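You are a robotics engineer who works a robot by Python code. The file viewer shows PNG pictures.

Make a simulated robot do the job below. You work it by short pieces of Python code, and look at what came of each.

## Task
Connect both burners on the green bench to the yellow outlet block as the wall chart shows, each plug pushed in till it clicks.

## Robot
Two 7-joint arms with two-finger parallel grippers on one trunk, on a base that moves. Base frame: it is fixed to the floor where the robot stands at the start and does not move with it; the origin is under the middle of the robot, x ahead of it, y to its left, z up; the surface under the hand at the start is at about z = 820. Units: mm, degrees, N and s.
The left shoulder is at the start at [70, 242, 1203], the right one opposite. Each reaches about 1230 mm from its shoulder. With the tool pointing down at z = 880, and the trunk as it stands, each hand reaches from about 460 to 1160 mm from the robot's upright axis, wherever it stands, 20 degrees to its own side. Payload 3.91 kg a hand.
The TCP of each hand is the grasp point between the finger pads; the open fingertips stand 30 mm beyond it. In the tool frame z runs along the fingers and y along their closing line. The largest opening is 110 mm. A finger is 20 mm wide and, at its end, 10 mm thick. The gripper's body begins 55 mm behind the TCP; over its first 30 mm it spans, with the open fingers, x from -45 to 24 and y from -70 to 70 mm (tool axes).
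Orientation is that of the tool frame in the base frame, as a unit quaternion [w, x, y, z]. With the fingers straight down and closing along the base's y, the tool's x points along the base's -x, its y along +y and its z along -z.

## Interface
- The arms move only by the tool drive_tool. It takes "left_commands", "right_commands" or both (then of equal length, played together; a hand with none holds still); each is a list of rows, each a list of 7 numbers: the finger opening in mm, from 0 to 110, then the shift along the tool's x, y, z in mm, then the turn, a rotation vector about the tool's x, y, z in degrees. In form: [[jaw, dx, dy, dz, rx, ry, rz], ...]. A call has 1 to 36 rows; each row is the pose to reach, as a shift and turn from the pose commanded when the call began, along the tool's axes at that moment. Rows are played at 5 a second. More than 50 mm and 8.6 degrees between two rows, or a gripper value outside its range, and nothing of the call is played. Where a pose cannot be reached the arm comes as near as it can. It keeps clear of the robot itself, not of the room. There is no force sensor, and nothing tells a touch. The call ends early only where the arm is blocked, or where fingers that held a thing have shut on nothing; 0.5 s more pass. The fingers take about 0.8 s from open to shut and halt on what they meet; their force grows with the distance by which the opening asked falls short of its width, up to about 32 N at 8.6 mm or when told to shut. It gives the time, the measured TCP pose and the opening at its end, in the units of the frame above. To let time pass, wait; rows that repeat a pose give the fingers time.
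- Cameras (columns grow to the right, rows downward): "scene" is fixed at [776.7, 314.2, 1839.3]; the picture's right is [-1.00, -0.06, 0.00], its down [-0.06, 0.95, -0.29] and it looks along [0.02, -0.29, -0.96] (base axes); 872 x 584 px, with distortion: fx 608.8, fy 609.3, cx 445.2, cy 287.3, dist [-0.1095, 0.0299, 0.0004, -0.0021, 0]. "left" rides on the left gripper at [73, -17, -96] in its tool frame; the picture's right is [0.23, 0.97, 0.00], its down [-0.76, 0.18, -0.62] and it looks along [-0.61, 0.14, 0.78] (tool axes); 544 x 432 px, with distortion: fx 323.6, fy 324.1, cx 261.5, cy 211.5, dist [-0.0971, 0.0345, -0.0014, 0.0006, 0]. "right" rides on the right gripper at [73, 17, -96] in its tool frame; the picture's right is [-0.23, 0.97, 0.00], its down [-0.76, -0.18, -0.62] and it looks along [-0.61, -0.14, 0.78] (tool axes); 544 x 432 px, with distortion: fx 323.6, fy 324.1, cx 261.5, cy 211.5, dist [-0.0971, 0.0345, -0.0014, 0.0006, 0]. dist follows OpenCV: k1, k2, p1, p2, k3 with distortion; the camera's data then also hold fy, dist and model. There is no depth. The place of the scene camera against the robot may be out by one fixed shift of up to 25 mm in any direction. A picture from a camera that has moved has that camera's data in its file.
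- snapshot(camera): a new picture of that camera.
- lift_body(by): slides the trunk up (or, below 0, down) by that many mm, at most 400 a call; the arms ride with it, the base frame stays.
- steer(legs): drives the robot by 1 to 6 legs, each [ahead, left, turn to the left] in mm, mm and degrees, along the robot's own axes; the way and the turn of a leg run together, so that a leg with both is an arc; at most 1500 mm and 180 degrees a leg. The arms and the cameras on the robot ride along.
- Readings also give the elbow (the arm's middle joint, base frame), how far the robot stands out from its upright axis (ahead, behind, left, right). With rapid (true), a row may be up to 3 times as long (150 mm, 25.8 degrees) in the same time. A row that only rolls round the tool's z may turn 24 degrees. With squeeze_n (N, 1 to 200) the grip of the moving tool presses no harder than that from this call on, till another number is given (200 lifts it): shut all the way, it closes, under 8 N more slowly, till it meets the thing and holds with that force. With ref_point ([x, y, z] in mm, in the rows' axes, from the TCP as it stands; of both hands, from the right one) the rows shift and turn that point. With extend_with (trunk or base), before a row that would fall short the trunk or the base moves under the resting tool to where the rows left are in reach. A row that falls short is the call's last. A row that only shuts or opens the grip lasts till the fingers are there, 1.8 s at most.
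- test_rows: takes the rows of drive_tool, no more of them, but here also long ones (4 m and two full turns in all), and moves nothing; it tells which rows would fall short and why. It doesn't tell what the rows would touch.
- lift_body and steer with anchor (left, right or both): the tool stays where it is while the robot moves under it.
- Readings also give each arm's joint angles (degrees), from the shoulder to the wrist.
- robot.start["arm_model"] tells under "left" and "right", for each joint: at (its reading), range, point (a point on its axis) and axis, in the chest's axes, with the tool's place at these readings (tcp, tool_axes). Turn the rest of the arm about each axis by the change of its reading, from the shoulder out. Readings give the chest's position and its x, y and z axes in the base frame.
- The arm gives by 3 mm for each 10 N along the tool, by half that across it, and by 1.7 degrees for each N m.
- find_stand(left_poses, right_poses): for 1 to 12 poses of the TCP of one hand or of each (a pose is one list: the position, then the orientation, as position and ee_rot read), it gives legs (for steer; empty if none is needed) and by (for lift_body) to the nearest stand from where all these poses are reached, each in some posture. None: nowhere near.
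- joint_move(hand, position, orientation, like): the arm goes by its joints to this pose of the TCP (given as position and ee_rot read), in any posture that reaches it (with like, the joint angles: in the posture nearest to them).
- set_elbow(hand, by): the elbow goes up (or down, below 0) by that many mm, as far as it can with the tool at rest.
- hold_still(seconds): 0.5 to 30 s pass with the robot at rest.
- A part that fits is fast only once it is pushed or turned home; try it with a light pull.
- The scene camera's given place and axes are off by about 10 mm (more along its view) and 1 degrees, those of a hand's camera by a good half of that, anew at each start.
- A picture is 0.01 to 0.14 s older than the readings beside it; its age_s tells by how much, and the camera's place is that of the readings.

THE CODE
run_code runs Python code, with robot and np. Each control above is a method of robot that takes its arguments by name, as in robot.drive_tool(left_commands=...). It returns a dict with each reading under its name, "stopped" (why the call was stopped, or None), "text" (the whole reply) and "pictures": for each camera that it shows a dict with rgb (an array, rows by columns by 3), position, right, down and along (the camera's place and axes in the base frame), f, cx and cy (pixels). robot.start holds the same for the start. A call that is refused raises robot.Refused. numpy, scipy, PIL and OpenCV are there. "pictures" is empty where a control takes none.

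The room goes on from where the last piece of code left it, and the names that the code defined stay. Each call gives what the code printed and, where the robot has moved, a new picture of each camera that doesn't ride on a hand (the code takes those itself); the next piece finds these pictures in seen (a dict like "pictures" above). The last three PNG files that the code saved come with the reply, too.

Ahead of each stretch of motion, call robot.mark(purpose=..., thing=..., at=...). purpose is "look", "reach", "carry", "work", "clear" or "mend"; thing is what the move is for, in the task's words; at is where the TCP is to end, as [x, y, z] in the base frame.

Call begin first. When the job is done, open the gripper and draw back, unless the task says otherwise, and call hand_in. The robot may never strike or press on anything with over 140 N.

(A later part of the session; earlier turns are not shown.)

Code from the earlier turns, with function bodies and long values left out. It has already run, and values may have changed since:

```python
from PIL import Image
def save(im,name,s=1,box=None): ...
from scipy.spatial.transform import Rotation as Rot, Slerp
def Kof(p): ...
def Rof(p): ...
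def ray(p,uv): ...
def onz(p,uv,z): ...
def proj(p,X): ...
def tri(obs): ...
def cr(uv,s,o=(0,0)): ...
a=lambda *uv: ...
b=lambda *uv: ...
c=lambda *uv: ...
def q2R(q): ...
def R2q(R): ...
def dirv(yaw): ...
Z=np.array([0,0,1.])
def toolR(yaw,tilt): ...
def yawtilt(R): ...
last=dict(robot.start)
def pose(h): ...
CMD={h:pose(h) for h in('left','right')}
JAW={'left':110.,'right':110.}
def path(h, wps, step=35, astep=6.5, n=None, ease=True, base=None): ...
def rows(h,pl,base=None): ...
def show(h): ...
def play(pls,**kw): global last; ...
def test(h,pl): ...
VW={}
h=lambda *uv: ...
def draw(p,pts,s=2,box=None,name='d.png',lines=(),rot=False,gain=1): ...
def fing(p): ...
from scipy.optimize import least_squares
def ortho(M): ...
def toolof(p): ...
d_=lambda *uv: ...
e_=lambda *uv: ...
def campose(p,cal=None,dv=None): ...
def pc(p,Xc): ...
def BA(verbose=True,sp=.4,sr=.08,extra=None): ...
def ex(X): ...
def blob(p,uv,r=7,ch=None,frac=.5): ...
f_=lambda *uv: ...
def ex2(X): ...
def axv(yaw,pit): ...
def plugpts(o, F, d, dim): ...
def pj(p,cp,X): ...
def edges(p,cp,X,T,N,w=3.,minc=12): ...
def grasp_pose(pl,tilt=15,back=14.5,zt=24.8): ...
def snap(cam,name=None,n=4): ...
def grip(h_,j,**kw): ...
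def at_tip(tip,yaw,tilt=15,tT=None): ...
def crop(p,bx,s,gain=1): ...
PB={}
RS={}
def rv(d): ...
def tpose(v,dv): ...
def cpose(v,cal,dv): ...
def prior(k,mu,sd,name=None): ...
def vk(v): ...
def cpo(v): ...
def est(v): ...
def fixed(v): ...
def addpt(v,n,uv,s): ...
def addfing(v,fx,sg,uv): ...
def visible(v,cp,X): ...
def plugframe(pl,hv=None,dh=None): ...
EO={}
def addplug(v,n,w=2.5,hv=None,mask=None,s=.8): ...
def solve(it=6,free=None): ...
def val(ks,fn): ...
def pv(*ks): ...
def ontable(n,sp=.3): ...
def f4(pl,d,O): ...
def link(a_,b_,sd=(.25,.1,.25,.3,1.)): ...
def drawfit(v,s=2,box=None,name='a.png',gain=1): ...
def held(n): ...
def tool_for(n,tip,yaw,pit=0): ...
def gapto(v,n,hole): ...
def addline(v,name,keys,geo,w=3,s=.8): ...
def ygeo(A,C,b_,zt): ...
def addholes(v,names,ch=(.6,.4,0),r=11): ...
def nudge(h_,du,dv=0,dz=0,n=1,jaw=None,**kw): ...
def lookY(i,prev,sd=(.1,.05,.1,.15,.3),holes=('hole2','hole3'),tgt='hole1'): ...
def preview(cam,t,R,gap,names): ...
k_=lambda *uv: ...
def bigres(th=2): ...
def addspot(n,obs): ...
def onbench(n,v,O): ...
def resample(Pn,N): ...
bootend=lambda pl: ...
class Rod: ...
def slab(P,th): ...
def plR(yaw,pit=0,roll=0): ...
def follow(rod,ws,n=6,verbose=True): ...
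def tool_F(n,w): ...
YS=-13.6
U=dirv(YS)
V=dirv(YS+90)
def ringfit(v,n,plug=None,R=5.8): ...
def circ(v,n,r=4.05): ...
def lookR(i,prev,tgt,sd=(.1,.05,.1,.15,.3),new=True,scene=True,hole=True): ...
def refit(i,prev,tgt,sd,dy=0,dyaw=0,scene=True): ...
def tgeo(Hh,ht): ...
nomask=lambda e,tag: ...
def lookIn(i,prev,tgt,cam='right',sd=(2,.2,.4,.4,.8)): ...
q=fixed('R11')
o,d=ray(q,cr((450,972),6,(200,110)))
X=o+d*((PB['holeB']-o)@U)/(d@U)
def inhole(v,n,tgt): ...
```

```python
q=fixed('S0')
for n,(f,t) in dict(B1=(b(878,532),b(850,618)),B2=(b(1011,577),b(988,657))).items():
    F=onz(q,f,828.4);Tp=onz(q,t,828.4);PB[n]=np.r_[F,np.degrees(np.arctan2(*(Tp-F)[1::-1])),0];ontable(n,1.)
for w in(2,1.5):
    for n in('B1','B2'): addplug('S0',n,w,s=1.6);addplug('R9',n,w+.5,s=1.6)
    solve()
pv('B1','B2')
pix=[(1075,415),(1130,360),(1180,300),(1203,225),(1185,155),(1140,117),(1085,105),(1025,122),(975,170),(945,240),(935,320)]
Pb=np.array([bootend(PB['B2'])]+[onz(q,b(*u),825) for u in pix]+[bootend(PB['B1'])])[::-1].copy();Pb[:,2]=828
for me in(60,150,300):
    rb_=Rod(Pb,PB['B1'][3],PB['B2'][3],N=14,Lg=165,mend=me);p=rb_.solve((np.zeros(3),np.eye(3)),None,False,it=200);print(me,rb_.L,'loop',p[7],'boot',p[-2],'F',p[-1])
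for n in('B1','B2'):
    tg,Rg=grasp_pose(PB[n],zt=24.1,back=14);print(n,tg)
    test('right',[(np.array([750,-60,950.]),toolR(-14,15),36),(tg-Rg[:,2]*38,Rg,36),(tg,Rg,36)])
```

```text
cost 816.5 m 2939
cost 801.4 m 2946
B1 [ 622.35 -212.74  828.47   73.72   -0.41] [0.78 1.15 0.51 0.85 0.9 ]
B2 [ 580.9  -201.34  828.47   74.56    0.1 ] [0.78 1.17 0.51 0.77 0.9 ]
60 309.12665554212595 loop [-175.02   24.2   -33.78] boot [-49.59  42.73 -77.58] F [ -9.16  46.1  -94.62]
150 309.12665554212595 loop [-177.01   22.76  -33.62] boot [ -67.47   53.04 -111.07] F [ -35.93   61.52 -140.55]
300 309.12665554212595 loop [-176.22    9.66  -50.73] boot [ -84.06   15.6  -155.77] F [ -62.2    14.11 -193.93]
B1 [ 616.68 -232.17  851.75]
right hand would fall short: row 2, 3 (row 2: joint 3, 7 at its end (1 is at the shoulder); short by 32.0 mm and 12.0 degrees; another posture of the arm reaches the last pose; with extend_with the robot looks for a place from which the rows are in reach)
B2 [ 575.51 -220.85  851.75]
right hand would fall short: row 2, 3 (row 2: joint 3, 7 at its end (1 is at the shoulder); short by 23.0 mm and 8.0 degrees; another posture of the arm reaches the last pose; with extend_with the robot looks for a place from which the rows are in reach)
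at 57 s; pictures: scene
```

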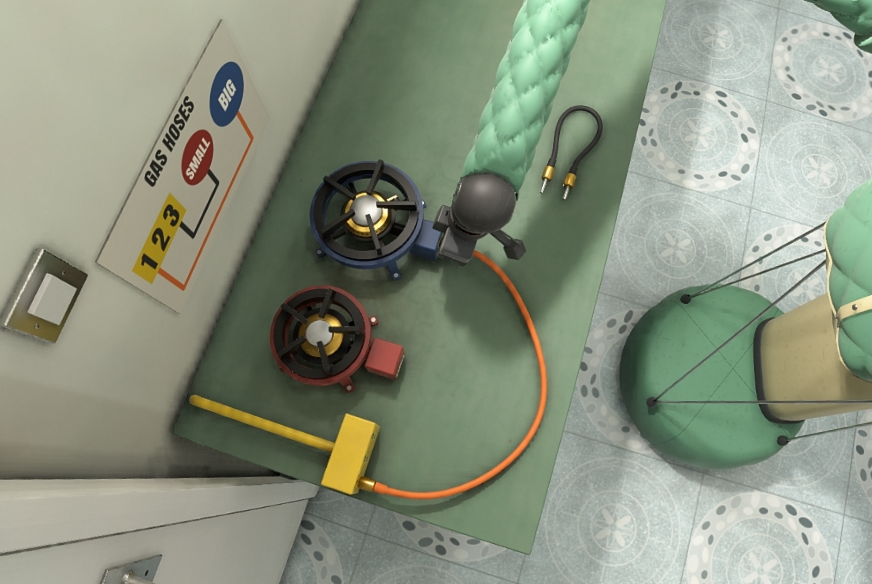

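```python
AM=robot.start['arm_model']
def FK(h_,qd,chest=None):
    m=AM[h_];R=np.eye(3);t=np.zeros(3);pts=[]
    for i in range(7):
        p=np.array(m['point'][i]);pts.append(R@p+t);Ri=rv(np.array(m['axis'][i])*(qd[i]-m['at'][i]));t=t+R@(p-Ri@p);R=R@Ri
    cp_=np.array(last['chest position'])+(0 if chest is None else np.array(chest));C=np.array(last['chest axes']).T
    return cp_+C@(R@np.array(m['tcp'])+t),C@R@np.array(m['tool_axes']).T,cp_+C@pts[3]
print(FK('right',last['right_joint angles'])[0],last['right_position'])
def IK(h_,t,R,q0,j3,chest=None):
    def f(qq):
        p,Rr,_=FK(h_,qq,chest);return np.r_[p-t,300*Rot.from_matrix(Rr@R.T).as_rotvec(),(qq[2]-j3)*5]
    s=least_squares(f,np.array(q0,float));return s.x,s.cost,FK(h_,s.x,chest)[2]
for n in('B1','B2'):
  for ch in([0,0,0],[0,0,150],[0,-150,0],[0,-250,0]):
    tg,Rg=grasp_pose(PB[n],zt=24.1,back=14);q0=[100,50,-120,125,-100,80,-170]
    for j3 in(-90,-120,-135,-146):
        qq,cst,el=IK('right',tg,Rg,q0,j3,ch);print(n,ch,j3,np.round(qq),round(cst,1),np.round(el))
  for j3 in(-75,-90,-110): print(n,'left',*IK('left',tg,Rg,[75,0,-80,100,70,-100,160],j3))
```

```text
[779.83 -61.65 885.94] [787.2, -62.6, 876.7]
B1 [0, 0, 0] -90 [  72.   62.  -90.  123. -102.   67. -192.] 0.0 [ 344. -700. 1119.]
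B1 [0, 0, 0] -120 [  98.   59. -120.  123.  -98.   53. -189.] 0.0 [ 380. -684. 1227.]
B1 [0, 0, 0] -135 [ 109.   54. -135.  123.  -94.   44. -188.] 0.0 [ 403. -659. 1294.]
B1 [0, 0, 0] -146 [ 117.   48. -146.  123.  -91.   36. -187.] 0.0 [ 424. -624. 1352.]
B1 [0, 0, 150] -90 [  59.   58.  -90.  115. -113.   59. -194.] 0.0 [ 344. -679. 1192.]
B1 [0, 0, 150] -120 [  83.   54. -120.  115. -109.   45. -188.] 0.0 [ 408. -660. 1296.]
B1 [0, 0, 150] -135 [  94.   49. -135.  115. -107.   36. -183.] 0.0 [ 447. -630. 1356.]
B1 [0, 0, 150] -146 [ 102.   43. -146.  115. -106.   28. -179.] 0.0 [ 480. -592. 1407.]
B1 [0, -150, 0] -90 [  72.   46.  -90.  122. -108.   71. -177.] 0.0 [ 454. -755. 1084.]
B1 [0, -150, 0] -120 [  98.   41. -120.  122. -101.   51. -171.] 0.0 [ 498. -722. 1245.]
B1 [0, -150, 0] -135 [ 110.   34. -135.  122.  -97.   38. -168.] 0.0 [ 516. -669. 1337.]
B1 [0, -150, 0] -146 [ 118.   25. -146.  122.  -93.   27. -166.] 0.0 [ 526. -603. 1410.]
B1 [0, -250, 0] -90 [  72.   35.  -90.  119. -110.   73. -170.] 0.0 [ 513. -771. 1065.]
B1 [0, -250, 0] -120 [  99.   29. -120.  119. -101.   49. -162.] 0.0 [ 557. -724. 1260.]
B1 [0, -250, 0] -135 [ 111.   20. -135.  119.  -95.   34. -159.] 0.0 [ 562. -653. 1366.]
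B1 [0, -250, 0] -146 [ 120.   10. -146.  119.  -89.   20. -157.] 0.0 [ 553. -567. 1442.]
B1 left [  57.94   -0.55  -75.     93.79   51.73 -119.09  157.08] 2.3308028264996832e-26 [534.6  203.86 924.06]
B1 left [  72.4     1.36  -90.     93.8    68.65 -105.42  165.51] 3.251462869612961e-22 [ 587.78  220.93 1038.89]
B1 left [  91.66   -2.06 -110.     93.8    87.55  -84.78  169.85] 1.6996647514743684e-25 [ 611.12  191.23 1205.61]
B2 [0, 0, 0] -90 [  71.   63.  -90.  129. -105.   67. -189.] 0.0 [ 333. -706. 1115.]
B2 [0, 0, 0] -120 [  97.   60. -120.  129. -101.   54. -185.] 0.0 [ 370. -691. 1222.]
B2 [0, 0, 0] -135 [ 109.   55. -135.  129.  -99.   45. -183.] 0.0 [ 395. -666. 1288.]
B2 [0, 0, 0] -146 [ 117.   49. -146.  129.  -97.   37. -181.] 0.0 [ 417. -632. 1347.]
B2 [0, 0, 150] -90 [  57.   59.  -90.  120. -117.   60. -191.] 0.0 [ 331. -685. 1187.]
B2 [0, 0, 150] -120 [  82.   56. -120.  120. -114.   46. -183.] 0.0 [ 398. -667. 1289.]
B2 [0, 0, 150] -135 [  93.   50. -135.  120. -113.   38. -177.] 0.0 [ 439. -638. 1349.]
B2 [0, 0, 150] -146 [ 101.   44. -146.  120. -114.   30. -171.] 0.0 [ 474. -599. 1400.]
B2 [0, -150, 0] -90 [  71.   46.  -90.  127. -110.   72. -173.] 0.0 [ 451. -755. 1075.]
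B2 [0, -150, 0] -120 [  97.   41. -120.  127. -105.   52. -166.] 0.0 [ 499. -720. 1241.]
B2 [0, -150, 0] -135 [ 110.   33. -135.  127. -103.   39. -161.] 0.0 [ 519. -665. 1338.]
B2 [0, -150, 0] -146 [ 118.   24. -146.  127. -102.   27. -157.] 0.0 [ 528. -593. 1414.]
B2 [0, -250, 0] -90 [  71.   35.  -90.  123. -113.   75. -166.] 0.0 [ 513. -766. 1054.]
B2 [0, -250, 0] -120 [  98.   28. -120.  123. -105.   50. -156.] 0.0 [ 561. -716. 1258.]
B2 [0, -250, 0] -135 [ 112.   19. -135.  123. -101.   34. -151.] 0.0 [ 565. -639. 1372.]
B2 [0, -250, 0] -146 [ 121.    8. -146.  123. -100.   19. -145.] 0.0 [ 550. -544. 1453.]
B2 left [  55.55    0.46  -75.     99.38   51.69 -121.82  161.49] 2.0345579255320364e-26 [523.08 213.34 904.62]
B2 left [  71.04    2.51  -90.     99.38   68.72 -107.19  170.65] 7.755595096839573e-23 [ 584.12  231.74 1026.61]
B2 left [  91.71   -1.17 -110.     99.39   87.1   -85.06  175.39] 3.684399671457389e-25 [ 611.89  199.61 1206.14]
at 57 s; pictures: none, as the robot has not moved
```

```python
up=np.array([660,-30,985.])
robot.mark(purpose='clear',thing='orange hose plug in the BIG burner',at=list(up))
p0,Rc=CMD['right'];p1=p0+3*U
pl=[(p1,Rc,25),(p1,Rc,36)];JAW['right']=36
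pl+=path('right',[(p1-Rc[:,2]*45-5*U,Rc,36),(up,toolR(20,15),36)],base=(p1,Rc))
play({'right':pl})
snap('scene','SR16');snap('right','R16');save(VW['R16']['rgb'],'r.png',2)
Image.fromarray(np.hstack([crop(VW['SR16'],(410,210,490,275),9,1.2),crop(VW['SR16'],(330,450,410,515),9,1.)])).save('b.png')
print(last['text'])
```

```text
right pos [659.  -28.6 984.7] yaw/tilt/roll [19.73 14.68 -0.1 ] gap 35.7 meas-cmd [-1.   1.4 -0.3] joints [111.2, 32.7, -117.3, 122.2, -97.9, 62.0, -109.5] t 60.2
R16 cam-derived [660.78 -29.5  986.02] mean-cmd [-0.11  0.95  0.36] [19.77 14.68 -0.04]
clock: 60.2
left_position: [732.3, 679.9, 1002.5]
left_ee_rot: [0.131, -0.083, 0.988, 0.014]
left_finger_gap: 35.6
left_joint angles: [71.3, 81.2, -69.7, 98.1, 80.1, -78.3, 26.5]
left_elbow: [187.8, 772.7, 1176.1]
right_position: [659.0, -28.6, 984.7]
right_ee_rot: [0.126, -0.17, 0.977, 0.021]
right_finger_gap: 35.7
right_joint angles: [111.2, 32.7, -117.3, 122.2, -97.9, 62.0, -109.5]
right_elbow: [516.0, -509.5, 1358.7]
right joints allow a turn about the tool's z of: [290.0, -60.0]
trunk travel left (down, up): [-648.0, 292.0]
robot x, y, heading: [0.6, -0.1, -0.1]
stands out: [763.0, 270.0, 852.0, 594.0]
chest position: [9.6, 4.8, 1202.1]
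chest axes: [[1.0, -0.0001, -0.0083], [0.0, 1.0, -0.0035], [0.0083, 0.0035, 1.0]]
at 60 s; pictures: scene, r.png, b.png
```

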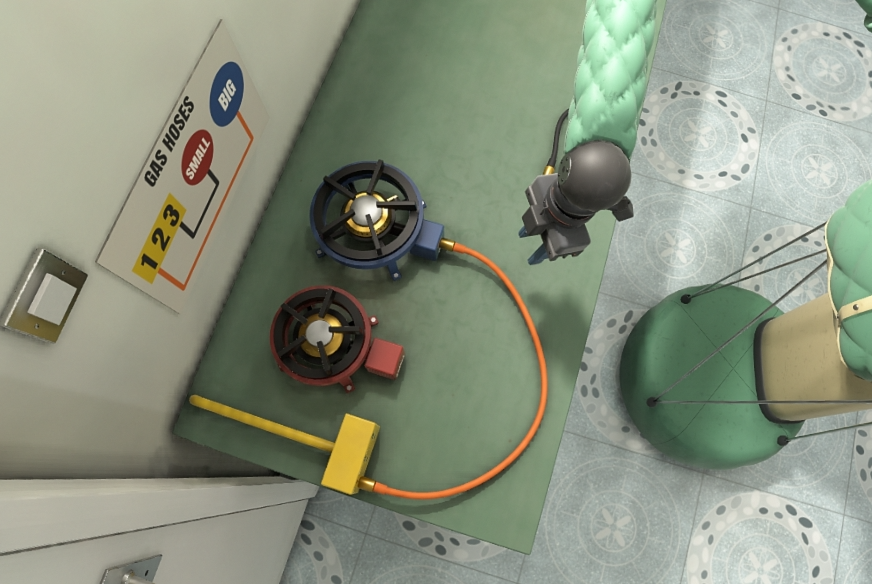

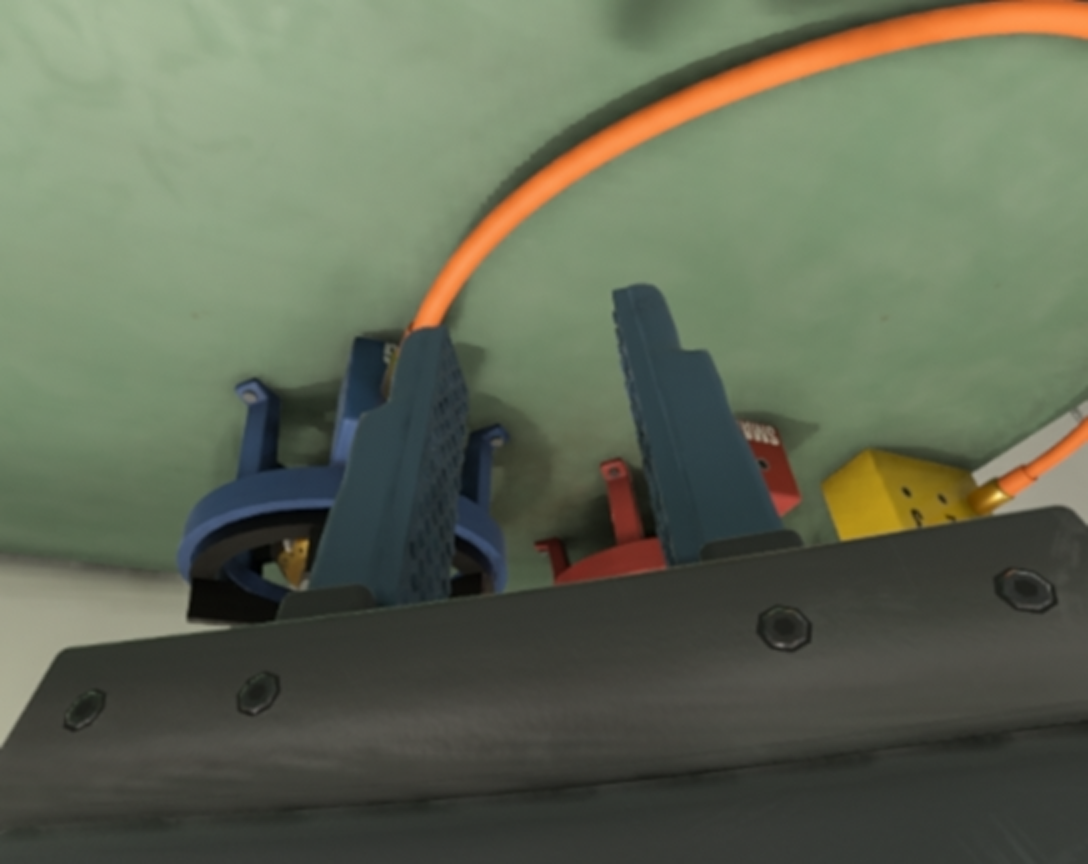

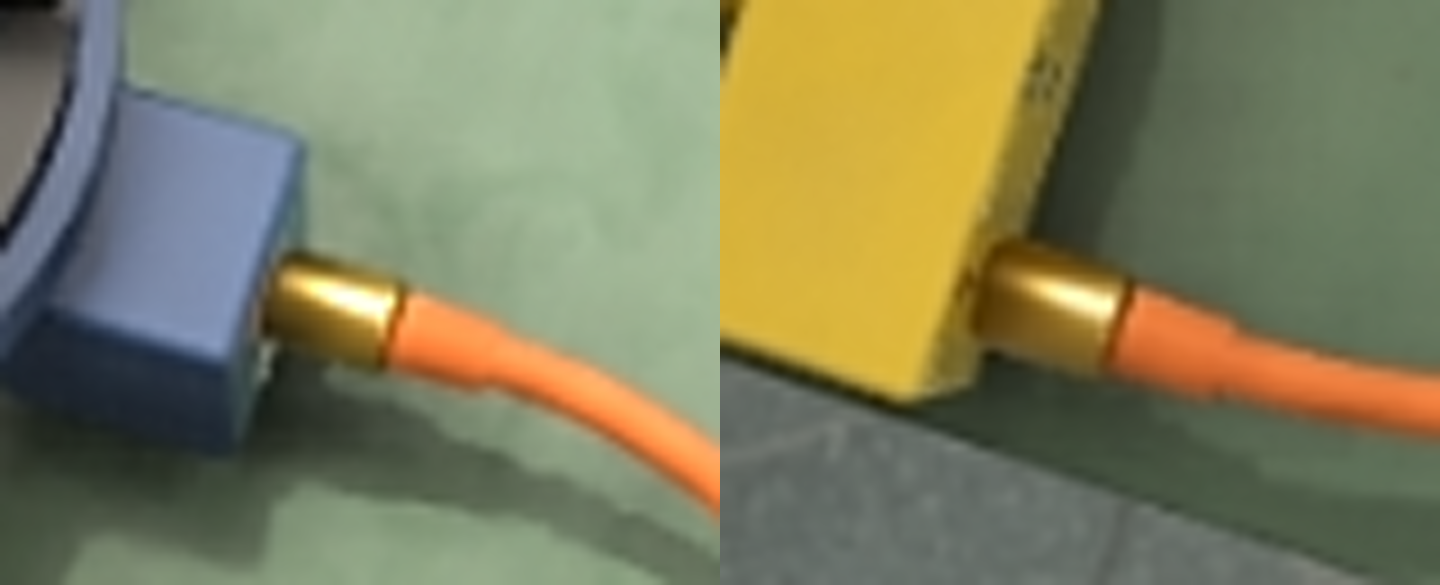

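```python
addholes('R16',['hole2','hole3'],r=5);solve()
t,R=tool_for('G15',PB['hole3']+36*U,YS);qq,cst,el=IK('right',t,R,[100,0,-115,60,-100,60,-90],-115,[0,-210,0]);print(qq,cst,el)
tg,Rg=grasp_pose(PB['B2'],zt=24.1,back=14)
if cst<1 and qq[1]>-21:
    robot.mark(purpose='reach',thing='near plug of the black hose',at=list(map(float,tg)))
    last=robot.steer(legs=[[0,-210,0]]);print(last['text'])
    for h_ in('left','right'): CMD[h_]=pose(h_)
    pl=path('right',[(tg-Rg[:,2]*38,Rg,34)],step=28);test('right',pl+[(tg,Rg,32)])
```

```text
R16 hole2 [470.5  248.37] [470.64 248.94] [2.41 4.94]
R16 hole3 [452.7  244.96] [452.81 245.54] [2.54 5.  ]
cost 802.2 m 2956
[  81.73  -39.73 -115.      8.18  -83.83   72.52 -116.26] 199.89766925567622 [ 456.99  -77.89 1130.61]
at 60 s; pictures: none, as the robot has not moved
```

```python
t,R=tool_for('G15',PB['hole3']+37*U,YS)
def best(t,R,q0,ch):
    out=[]
    for j3 in(-90,-105,-120,-130):
        qq,cst,el=IK('right',t,R,q0,j3,ch)
        if cst<1: out.append(np.round(qq).astype(int).tolist())
    return out
for ch in([80,-130,0],[100,-150,0],[130,-100,0],[130,-150,0],[50,-150,0]):
    print(ch,'edge dist',(PB['corner']-ch)@U);print('  Y3',best(t,R,[85,-10,-100,60,-100,70,-90],ch))
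    print('  B2',best(tg,Rg,[100,50,-120,125,-100,60,-170],ch))
print(robot.find_stand(right_poses=[list(map(float,np.r_[a_,R2q(b_)])) for a_,b_ in((tg,Rg),(t,R))])['text'])
print('base front',onz(fixed('S0'),(620,365),150),onz(fixed('S0'),(620,365),0))
```

```text
[80, -130, 0] edge dist 403.82900436620383
  Y3 [[78, -16, -90, 56, -115, 85, -93], [88, -17, -105, 56, -98, 76, -91], [96, -21, -120, 56, -80, 67, -91], [102, -24, -130, 56, -68, 60, -93]]
  B2 [[68, 51, -90, 136, -115, 74, -168], [82, 49, -105, 136, -114, 65, -164], [95, 46, -120, 136, -113, 55, -159], [104, 41, -130, 136, -113, 47, -155]]
[100, -150, 0] edge dist 379.686942092581
  Y3 [[78, -18, -90, 56, -115, 86, -92], [87, -19, -105, 56, -98, 77, -89], [96, -23, -120, 56, -80, 67, -89], [102, -26, -130, 56, -67, 60, -91]]
  B2 [[67, 48, -90, 138, -117, 75, -164], [81, 47, -105, 138, -116, 66, -159], [95, 43, -120, 138, -115, 56, -154], [104, 38, -130, 138, -116, 48, -149]]
[130, -100, 0] edge dist 362.28521773035413
  Y3 [[78, -11, -90, 69, -116, 89, -86], [89, -12, -105, 69, -100, 77, -83], [100, -16, -120, 69, -83, 65, -82], [107, -21, -130, 69, -70, 56, -85]]
  B2 [[65, 56, -90, 142, -118, 74, -167], [79, 55, -105, 142, -118, 66, -163], [93, 51, -120, 142, -118, 58, -158], [102, 47, -130, 142, -118, 51, -153]]
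[130, -150, 0] edge dist 350.5281120752246
  Y3 [[78, -17, -90, 61, -116, 88, -88], [88, -18, -105, 61, -99, 77, -85], [98, -22, -120, 61, -81, 66, -85], [104, -26, -130, 61, -67, 59, -87]]
  B2 [[65, 48, -90, 141, -119, 77, -162], [79, 47, -105, 141, -118, 68, -156], [93, 43, -120, 141, -118, 58, -150], [103, 38, -130, 141, -119, 50, -145]]
[50, -150, 0] edge dist 428.2849921215083
  Y3 [[79, -21, -90, 45, -114, 83, -99], [86, -22, -105, 45, -97, 76, -97], [93, -25, -120, 45, -79, 68, -97], [98, -27, -130, 45, -67, 63, -99]]
  B2 [[69, 47, -90, 132, -114, 73, -169], [83, 46, -105, 132, -111, 64, -165], [96, 42, -120, 132, -110, 54, -160], [105, 37, -130, 132, -109, 45, -156]]
legs: [[75.0, 75.0, 0.0]]
by: 0.0
base front [304.18   1.6  150.  ] [263.13 -25.5    0.  ]
at 60 s; pictures: scene
```

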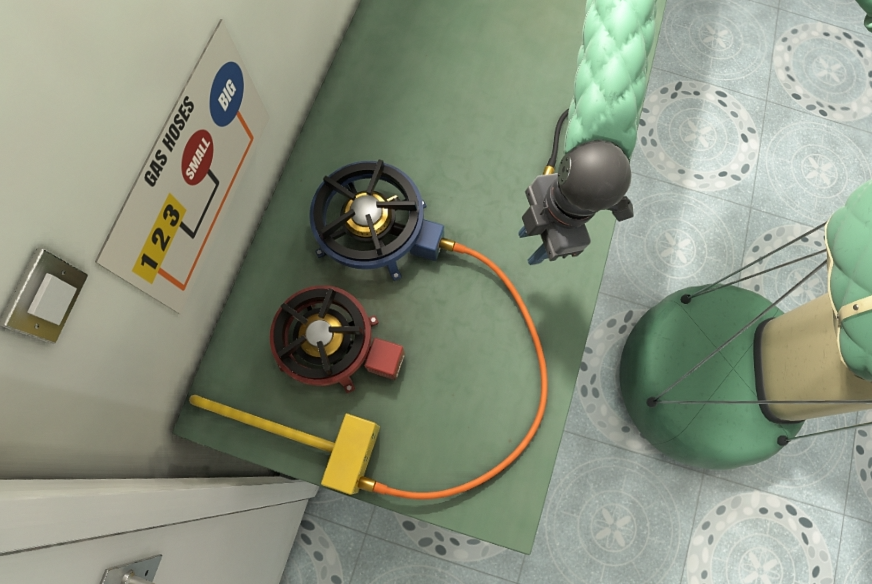

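```python
robot.mark(purpose='reach',thing='near plug of the black hose',at=list(map(float,tg)))
last=robot.steer(legs=[[85,-115,0]]);print(last['text'])
for h_ in('left','right'): CMD[h_]=pose(h_)
pl=path('right',[(np.array([625,-215,945.]),toolR(58,15),35),(tg-Rg[:,2]*38,Rg,34)],step=28)
r=robot.test_rows(right_commands=rows('right',pl+[(tg,Rg,32)]));print(r['text'])
p=snap('right','R17');q=fixed('R17')
draw(q,proj(q,[PB[k][:3] for k in PB if k[0] in 'BR' or k[:4] in('hole','redf','Ybot','Ytop')]),2,name='b.png',gain=1.3)
if 'every row' in r['text'] and not last['stopped']:
    play({'right':pl});p=snap('right','R18');q=fixed('R18')
    X=np.concatenate([plugpts(q['position'],PB[n][:3],axv(*PB[n][3:]),PB['dim'])[0] for n in('B1','B2')])
    draw(q,proj(q,X),2.5,lines=fing(q),name='r.png',gain=1.3)
```

```text
clock: 62.2
left_position: [817.1, 562.4, 1003.3]
left_ee_rot: [0.131, -0.083, 0.988, 0.014]
left_finger_gap: 35.6
left_joint angles: [71.3, 81.2, -69.7, 98.1, 80.2, -78.3, 26.5]
left_elbow: [270.8, 657.0, 1177.5]
right_position: [744.1, -146.0, 985.3]
right_ee_rot: [0.128, -0.174, 0.976, 0.023]
right_finger_gap: 35.7
right_joint angles: [111.1, 32.8, -117.2, 122.4, -98.2, 61.8, -109.6]
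right_elbow: [603.8, -624.4, 1356.6]
trunk travel left (down, up): [-648.0, 292.0]
robot x, y, heading: [85.8, -119.6, -0.0]
stands out: [763.0, 270.0, 852.0, 596.0]
chest position: [96.4, -113.9, 1202.9]
chest axes: [[1.0, 0.0022, -0.0086], [-0.0022, 1.0, -0.0029], [0.0086, 0.0029, 1.0]]
every row is in reach
R17 cam-derived [ 746.26 -146.64  985.17] mean-cmd [ 1.08 -0.32 -0.06] [20.29 14.92  0.04]
right pos [ 575.1 -230.5  887.7] yaw/tilt/roll [74.75 14.85 -0.06] gap 35.7 meas-cmd [ 2.25 -0.27 -0.75] joints [106.7, 46.2, -128.0, 140.3, -109.4, 50.8, -158.2] t 65.6
R18 cam-derived [ 576.05 -229.19  887.29] mean-cmd [ 2.72  0.39 -0.95] [74.83 14.84 -0.05]
at 66 s; pictures: scene, b.png, r.png
```

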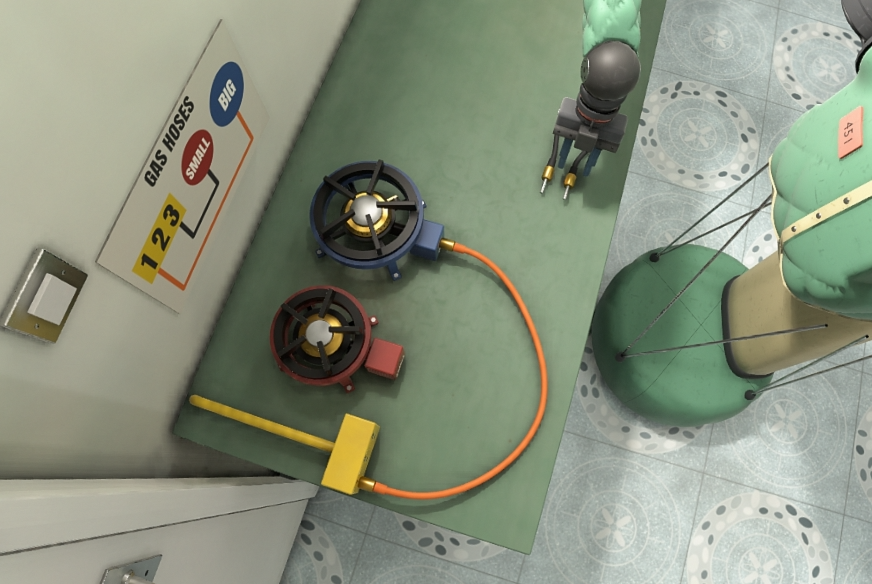

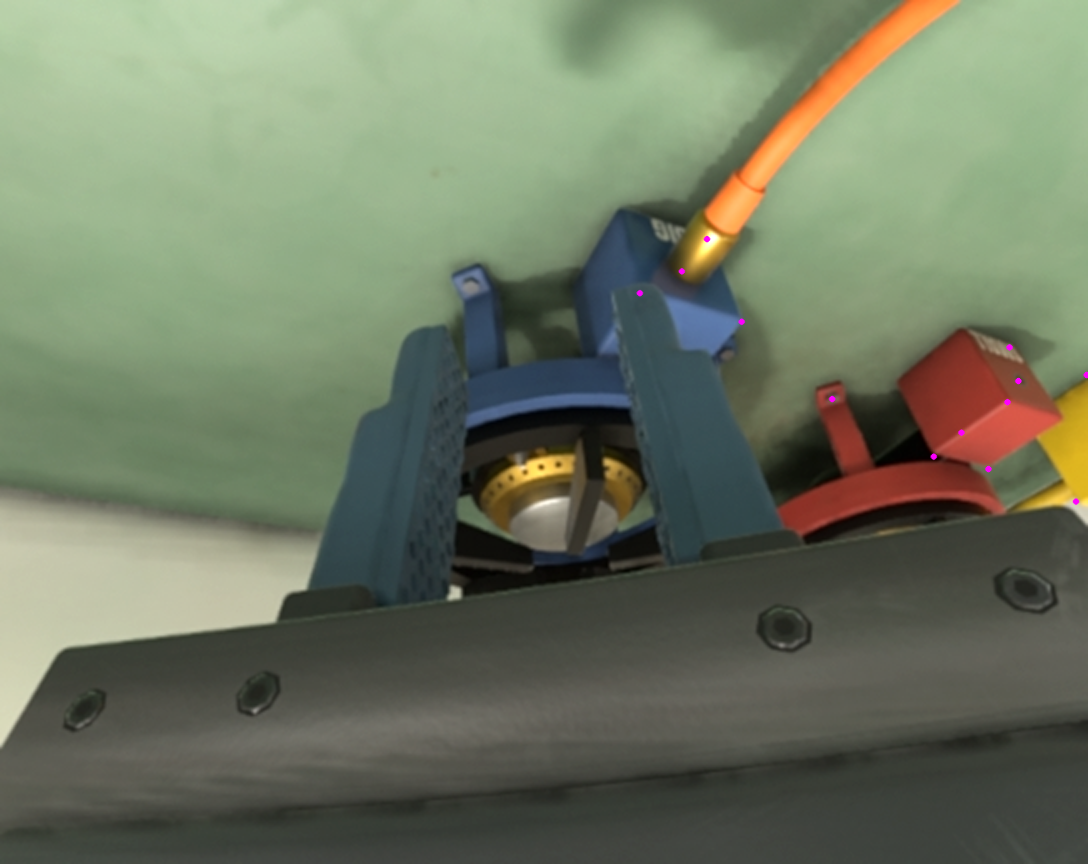

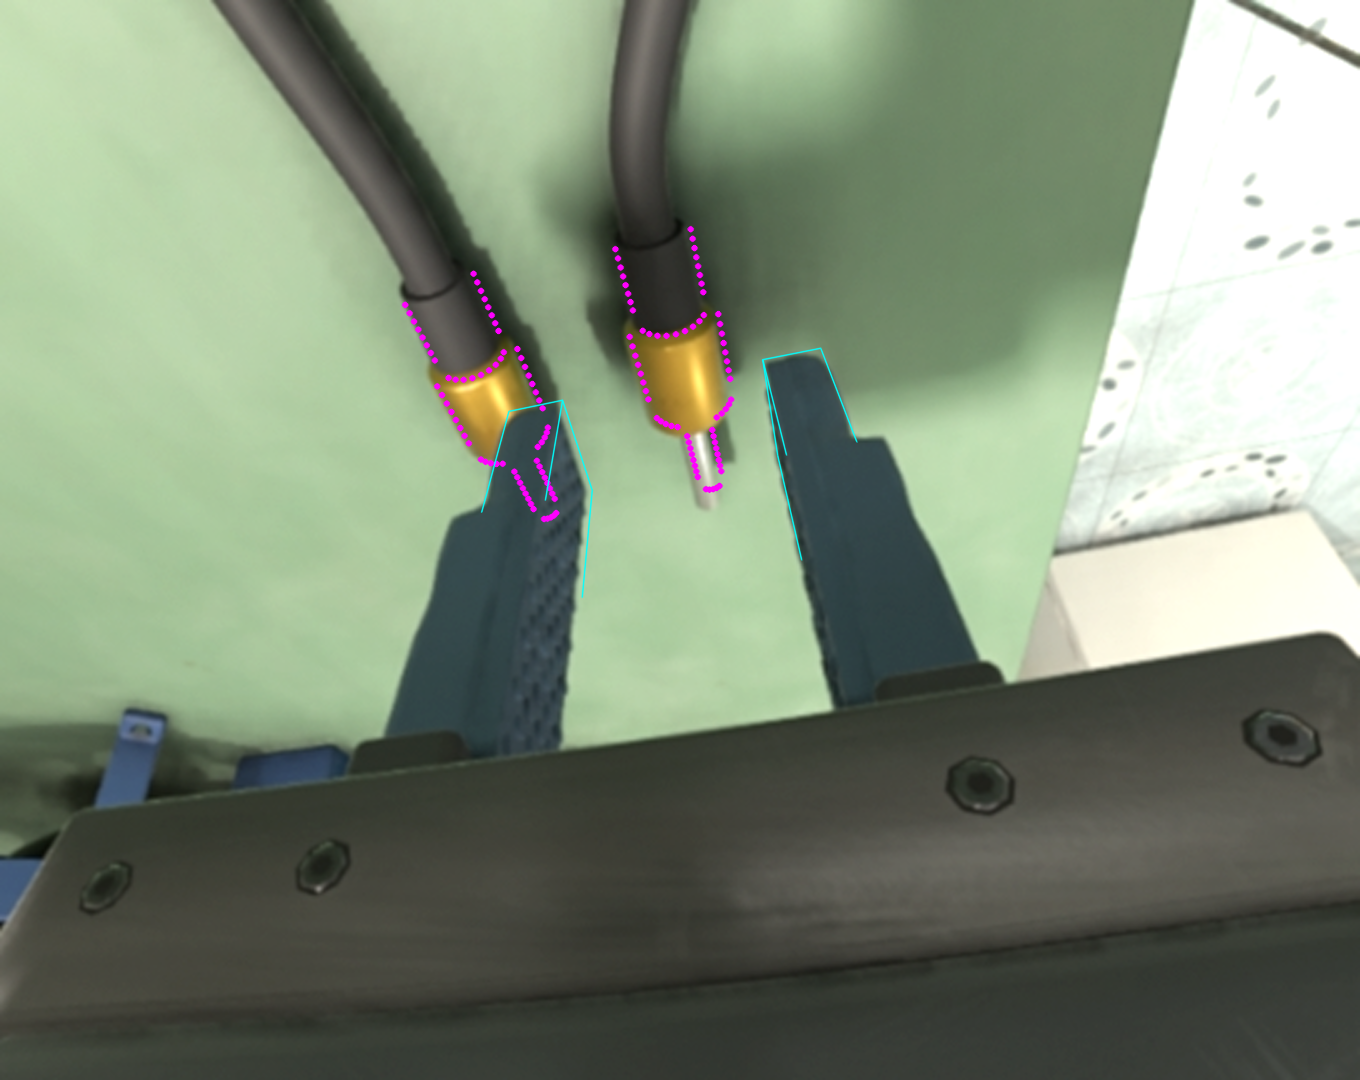

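```python
def ontable2(n):
    RS['on',n]=([n,'zt','dim'],lambda p,z,d:np.r_[(p[2]-z-d[2]-max(0,d[3]*np.sin(np.radians(p[4]))))/.5,p[4]/10],False)
for n in('B1','B2'): ontable2(n)
PB['B2'][4]=6.5;PB['B2'][2]+=2.6;PB['B2'][3]-=1.5;PB['B2'][0]+=.6
for w in(4,3,2,1.5):
    for n in('B1','B2'): addplug('R18',n,w);addplug('S0',n,1.5,s=1.6);addplug('R9',n,1.5,s=1.6)
    solve()
pv('B1','B2','dR18','dim');drawfit('R18',6,(150,70,320,220),'a.png',1.4);drawfit('R9',12,(80,35,150,100),'b.png',1.2);drawfit('S0',12,(525,150,595,215),'c.png',1.2)
```

```text
cost 854.5 m 3052
cost 857.2 m 3061
cost 844.0 m 3056
cost 831.7 m 3054
B1 [ 623.15 -212.13  828.82   72.4    -2.17] [0.52 0.76 0.62 0.64 1.53]
B2 [ 582.32 -200.29  830.63   73.18    6.97] [0.47 0.62 0.59 0.21 0.48]
dR18 [-0.07  0.09  0.24 -0.    0.    0.  ] [0.44 0.51 0.47 0.06 0.06 0.06]
dim [ 3.04 29.77  9.35 24.21  7.23 20.  ] [0.01 0.15 0.03 0.09 0.02 0.01]
at 66 s; pictures: a.png, b.png, c.png
```

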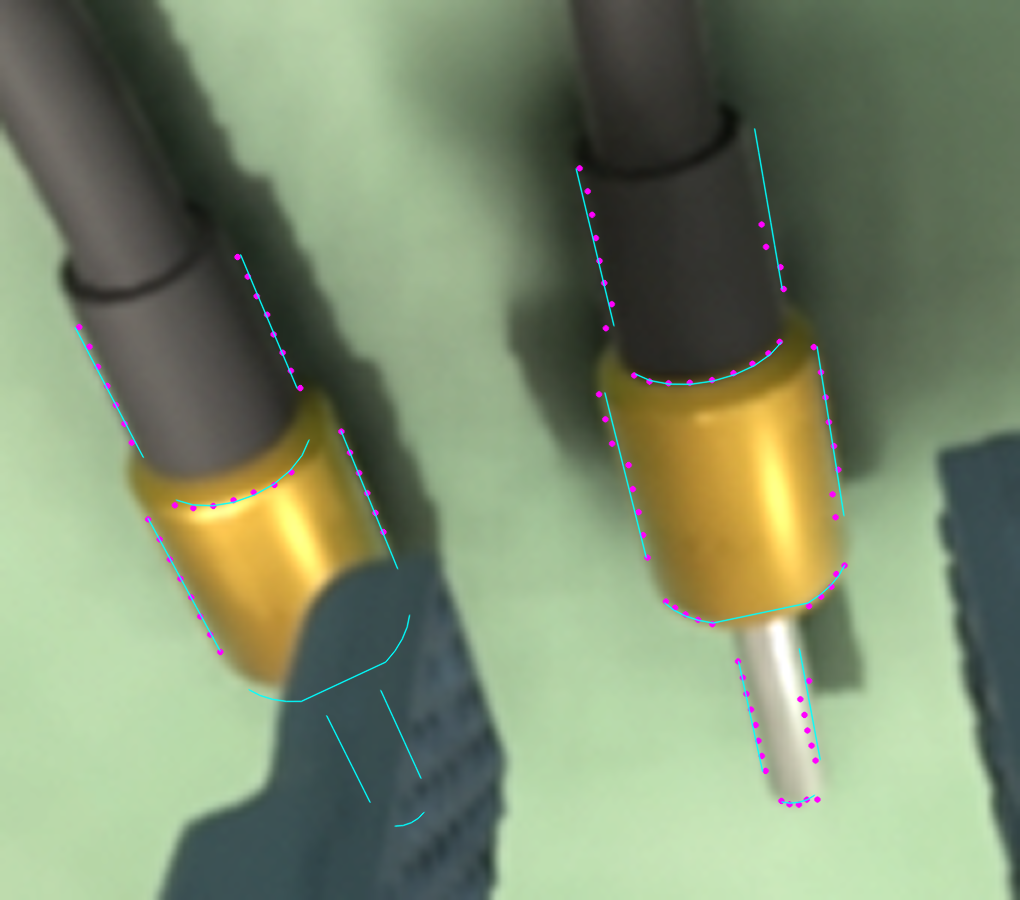

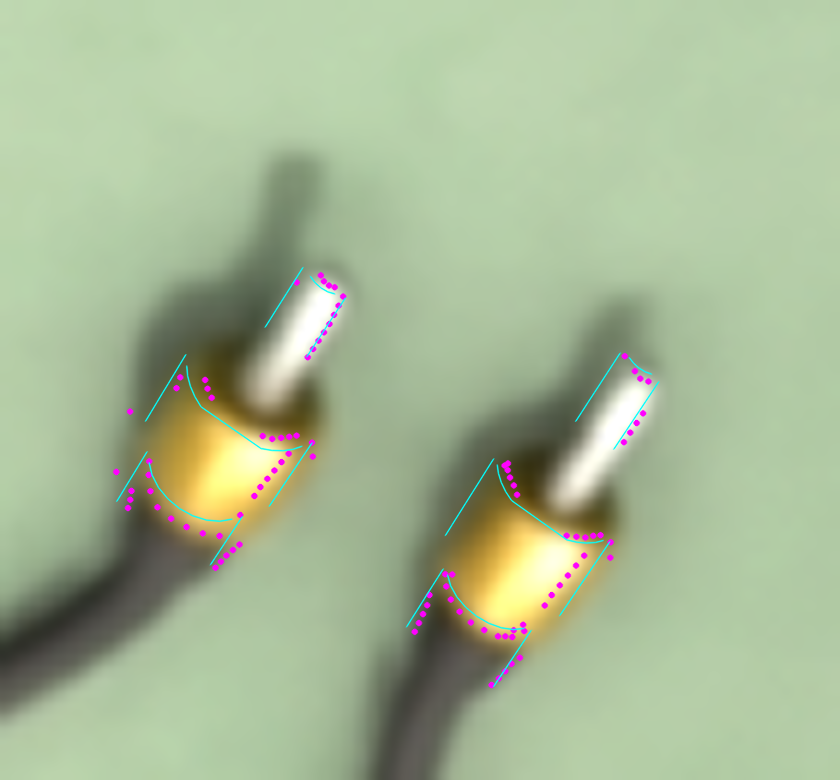

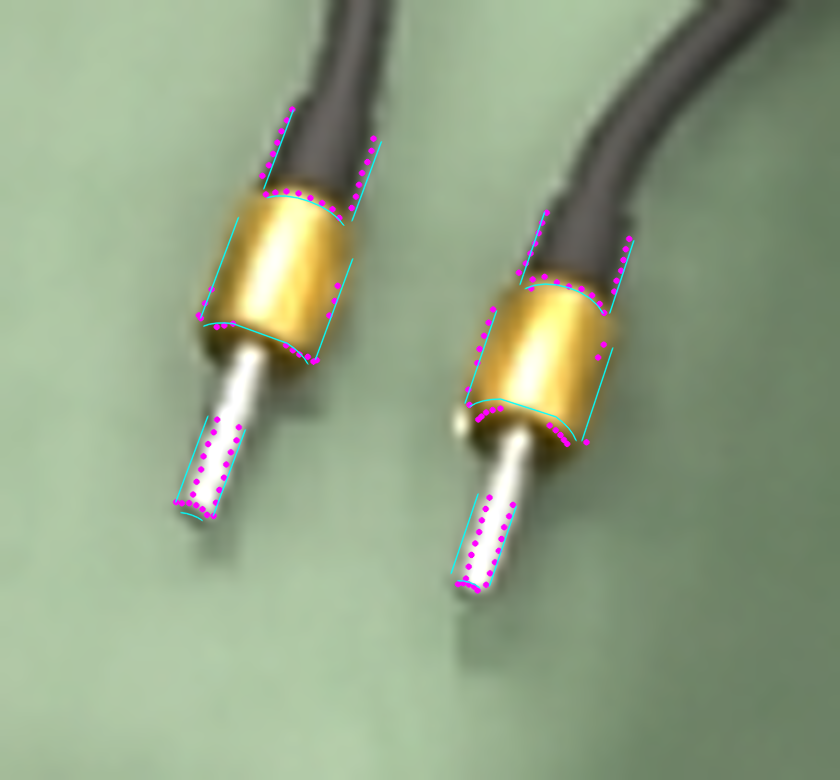

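```python
PB['B1'][:3]-=2.6*dirv(73);PB['B1'][4]=0
for w in(2,1.5): addplug('R18','B1',w);addplug('S0','B1',1.5,s=2.5);addplug('R9','B1',1.5,s=3);addplug('R9','B2',1.5,s=3);addplug('R18','B2',w);solve()
pv('B1','B2','dR18')
pl_=PB['B2'];Rg=toolR(pl_[3],20);gc=pl_[:3]-14*axv(*pl_[3:]);tg=gc-Rg[:,2]*(851.9-gc[2])/np.cos(np.radians(20));print(gc,tg)
CMD['right']=est('R18')
pl=path('right',[(tg,Rg,32)],step=13)+[(tg,Rg,32),(tg,Rg,0)]
r=robot.test_rows(right_commands=rows('right',pl));print(r['text'])
if 'every row' in r['text']:
    play({'right':pl});p=snap('right','R19')
    t4,R4=est('R19');PB['G19']=np.r_[R4.T@(PB['B2'][:3]-t4),0,-13.];print(PB['G19']);PB['G19'][1]=-.3
    def onbench2(n,v,O):
        def f(pl,d,O):
            F,a_=plugframe(pl,v,d);return np.r_[(F[2]-O[2])/.5,(np.degrees(np.arcsin(a_[2]))-O[4])/1.5,(F-O[:3])@dirv(O[3])/.4,pl[3]/1.]
        RS['bench',n]=([n,vk(v)[1],O],f,False)
    onbench2('G19','R19','B2')
    for w in(4,2,1.5): addplug('R19','G19',w,'R19');addplug('R19','B1',w);solve()
    pv('G19','dR19');drawfit('R19',5,(120,90,340,270),'a.png',1.4)
```

```text
cost 820.3 m 3054
cost 809.2 m 3070
B1 [ 623.09 -213.54  828.66   73.31    0.6 ] [0.56 0.75 0.84 0.75 1.66]
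B2 [ 582.45 -200.47  830.99   73.09    7.06] [0.49 0.67 0.6  0.21 0.5 ]
dR18 [ 0.1   0.17  0.32 -0.   -0.    0.  ] [0.46 0.51 0.47 0.06 0.06 0.06]
[ 578.41 -213.76  829.27] [ 576.01 -221.64  851.9 ]
every row is in reach
right pos [ 574.9 -221.7  851.7] yaw/tilt/roll [72.93 20.16  0.14] gap 17.7 meas-cmd [-1.11 -0.06 -0.2 ] joints [100.4, 47.7, -127.4, 139.3, -118.8, 46.8, -153.9] t 67.3
R19 cam-derived [ 576.06 -222.75  851.87] mean-cmd [-0.53 -0.58 -0.12] [72.97 20.15  0.16]
[-14.28  -0.35  27.39   0.   -13.  ]
cost 841.3 m 3171
cost 834.6 m 3170
cost 828.0 m 3168
G19 [-14.27  -0.33  26.89   0.14 -13.32] [0.51 0.17 0.74 0.17 0.38]
dR19 [-0.14  0.09 -0.38  0.    0.   -0.  ] [0.4  0.43 0.38 0.06 0.06 0.06]
at 67 s; pictures: scene, a.png
```

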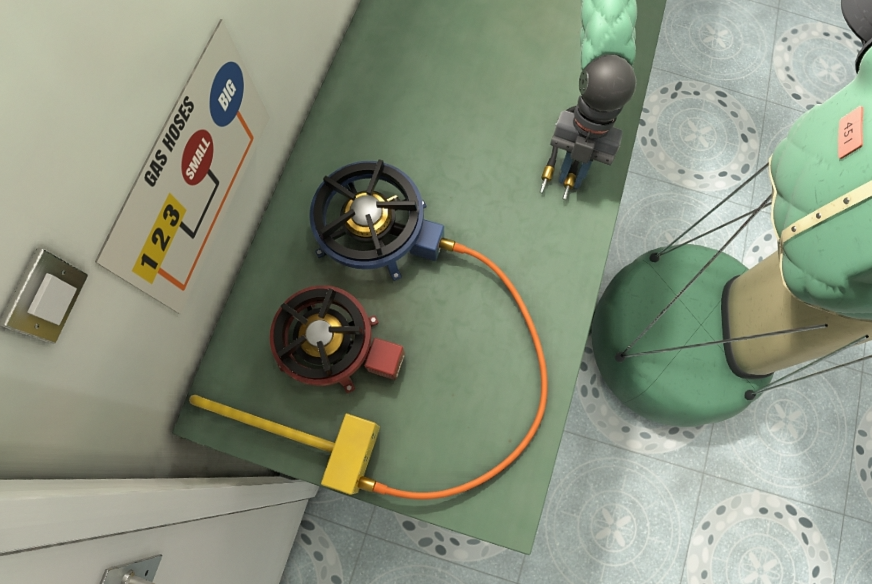

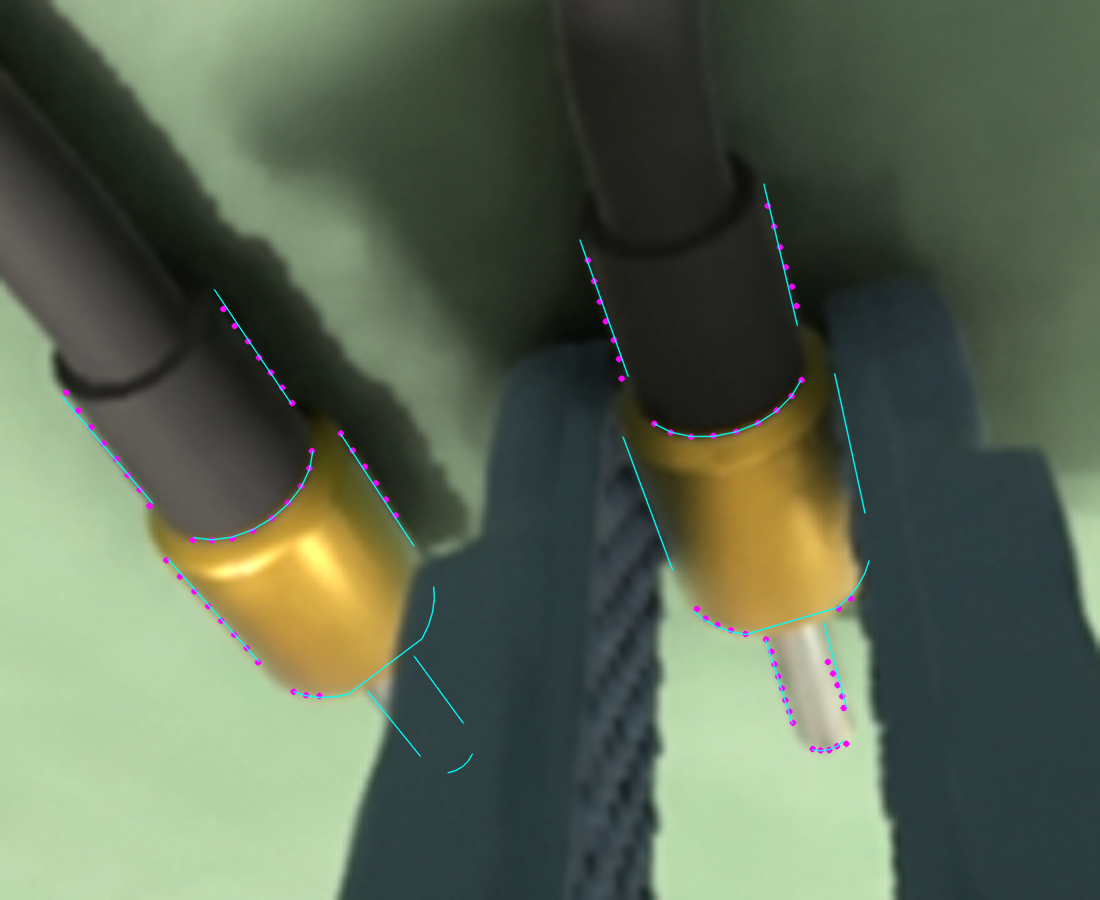

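```python
robot.mark(purpose='carry',thing='black hose plug to outlet 3',at=list(map(float,tool_for('G19',PB['hole3']-5*U,YS)[0])))
p0,Rc=CMD['right']
pl=path('right',[(p0+[3,5,60],toolR(72,18),0),(*tool_F('G19',[640,-130,1060,55,0]),0)],step=26)
r=robot.test_rows(right_commands=rows('right',pl));print(r['text'])
if 'every row' in r['text']:
    play({'right':pl});snap('right','R20');snap('scene','SR20');save(VW['R20']['rgb'],'r.png',2)
    Image.fromarray(crop(VW['SR20'],(430,40,670,280),4,1.2)).save('b.png')
```

```text
every row is in reach
right pos [ 628.2 -147.9 1083.1] yaw/tilt/roll [54.7  13.67  0.17] gap 17.7 meas-cmd [ 0.03 -1.67  0.22] joints [120.7, 38.2, -112.9, 134.4, -83.4, 60.4, -142.0] t 70.4
R20 cam-derived [ 630.26 -148.27 1083.92] mean-cmd [ 1.06 -1.85  0.63] [54.69 13.66  0.28]
at 70 s; pictures: scene, r.png, b.png
```

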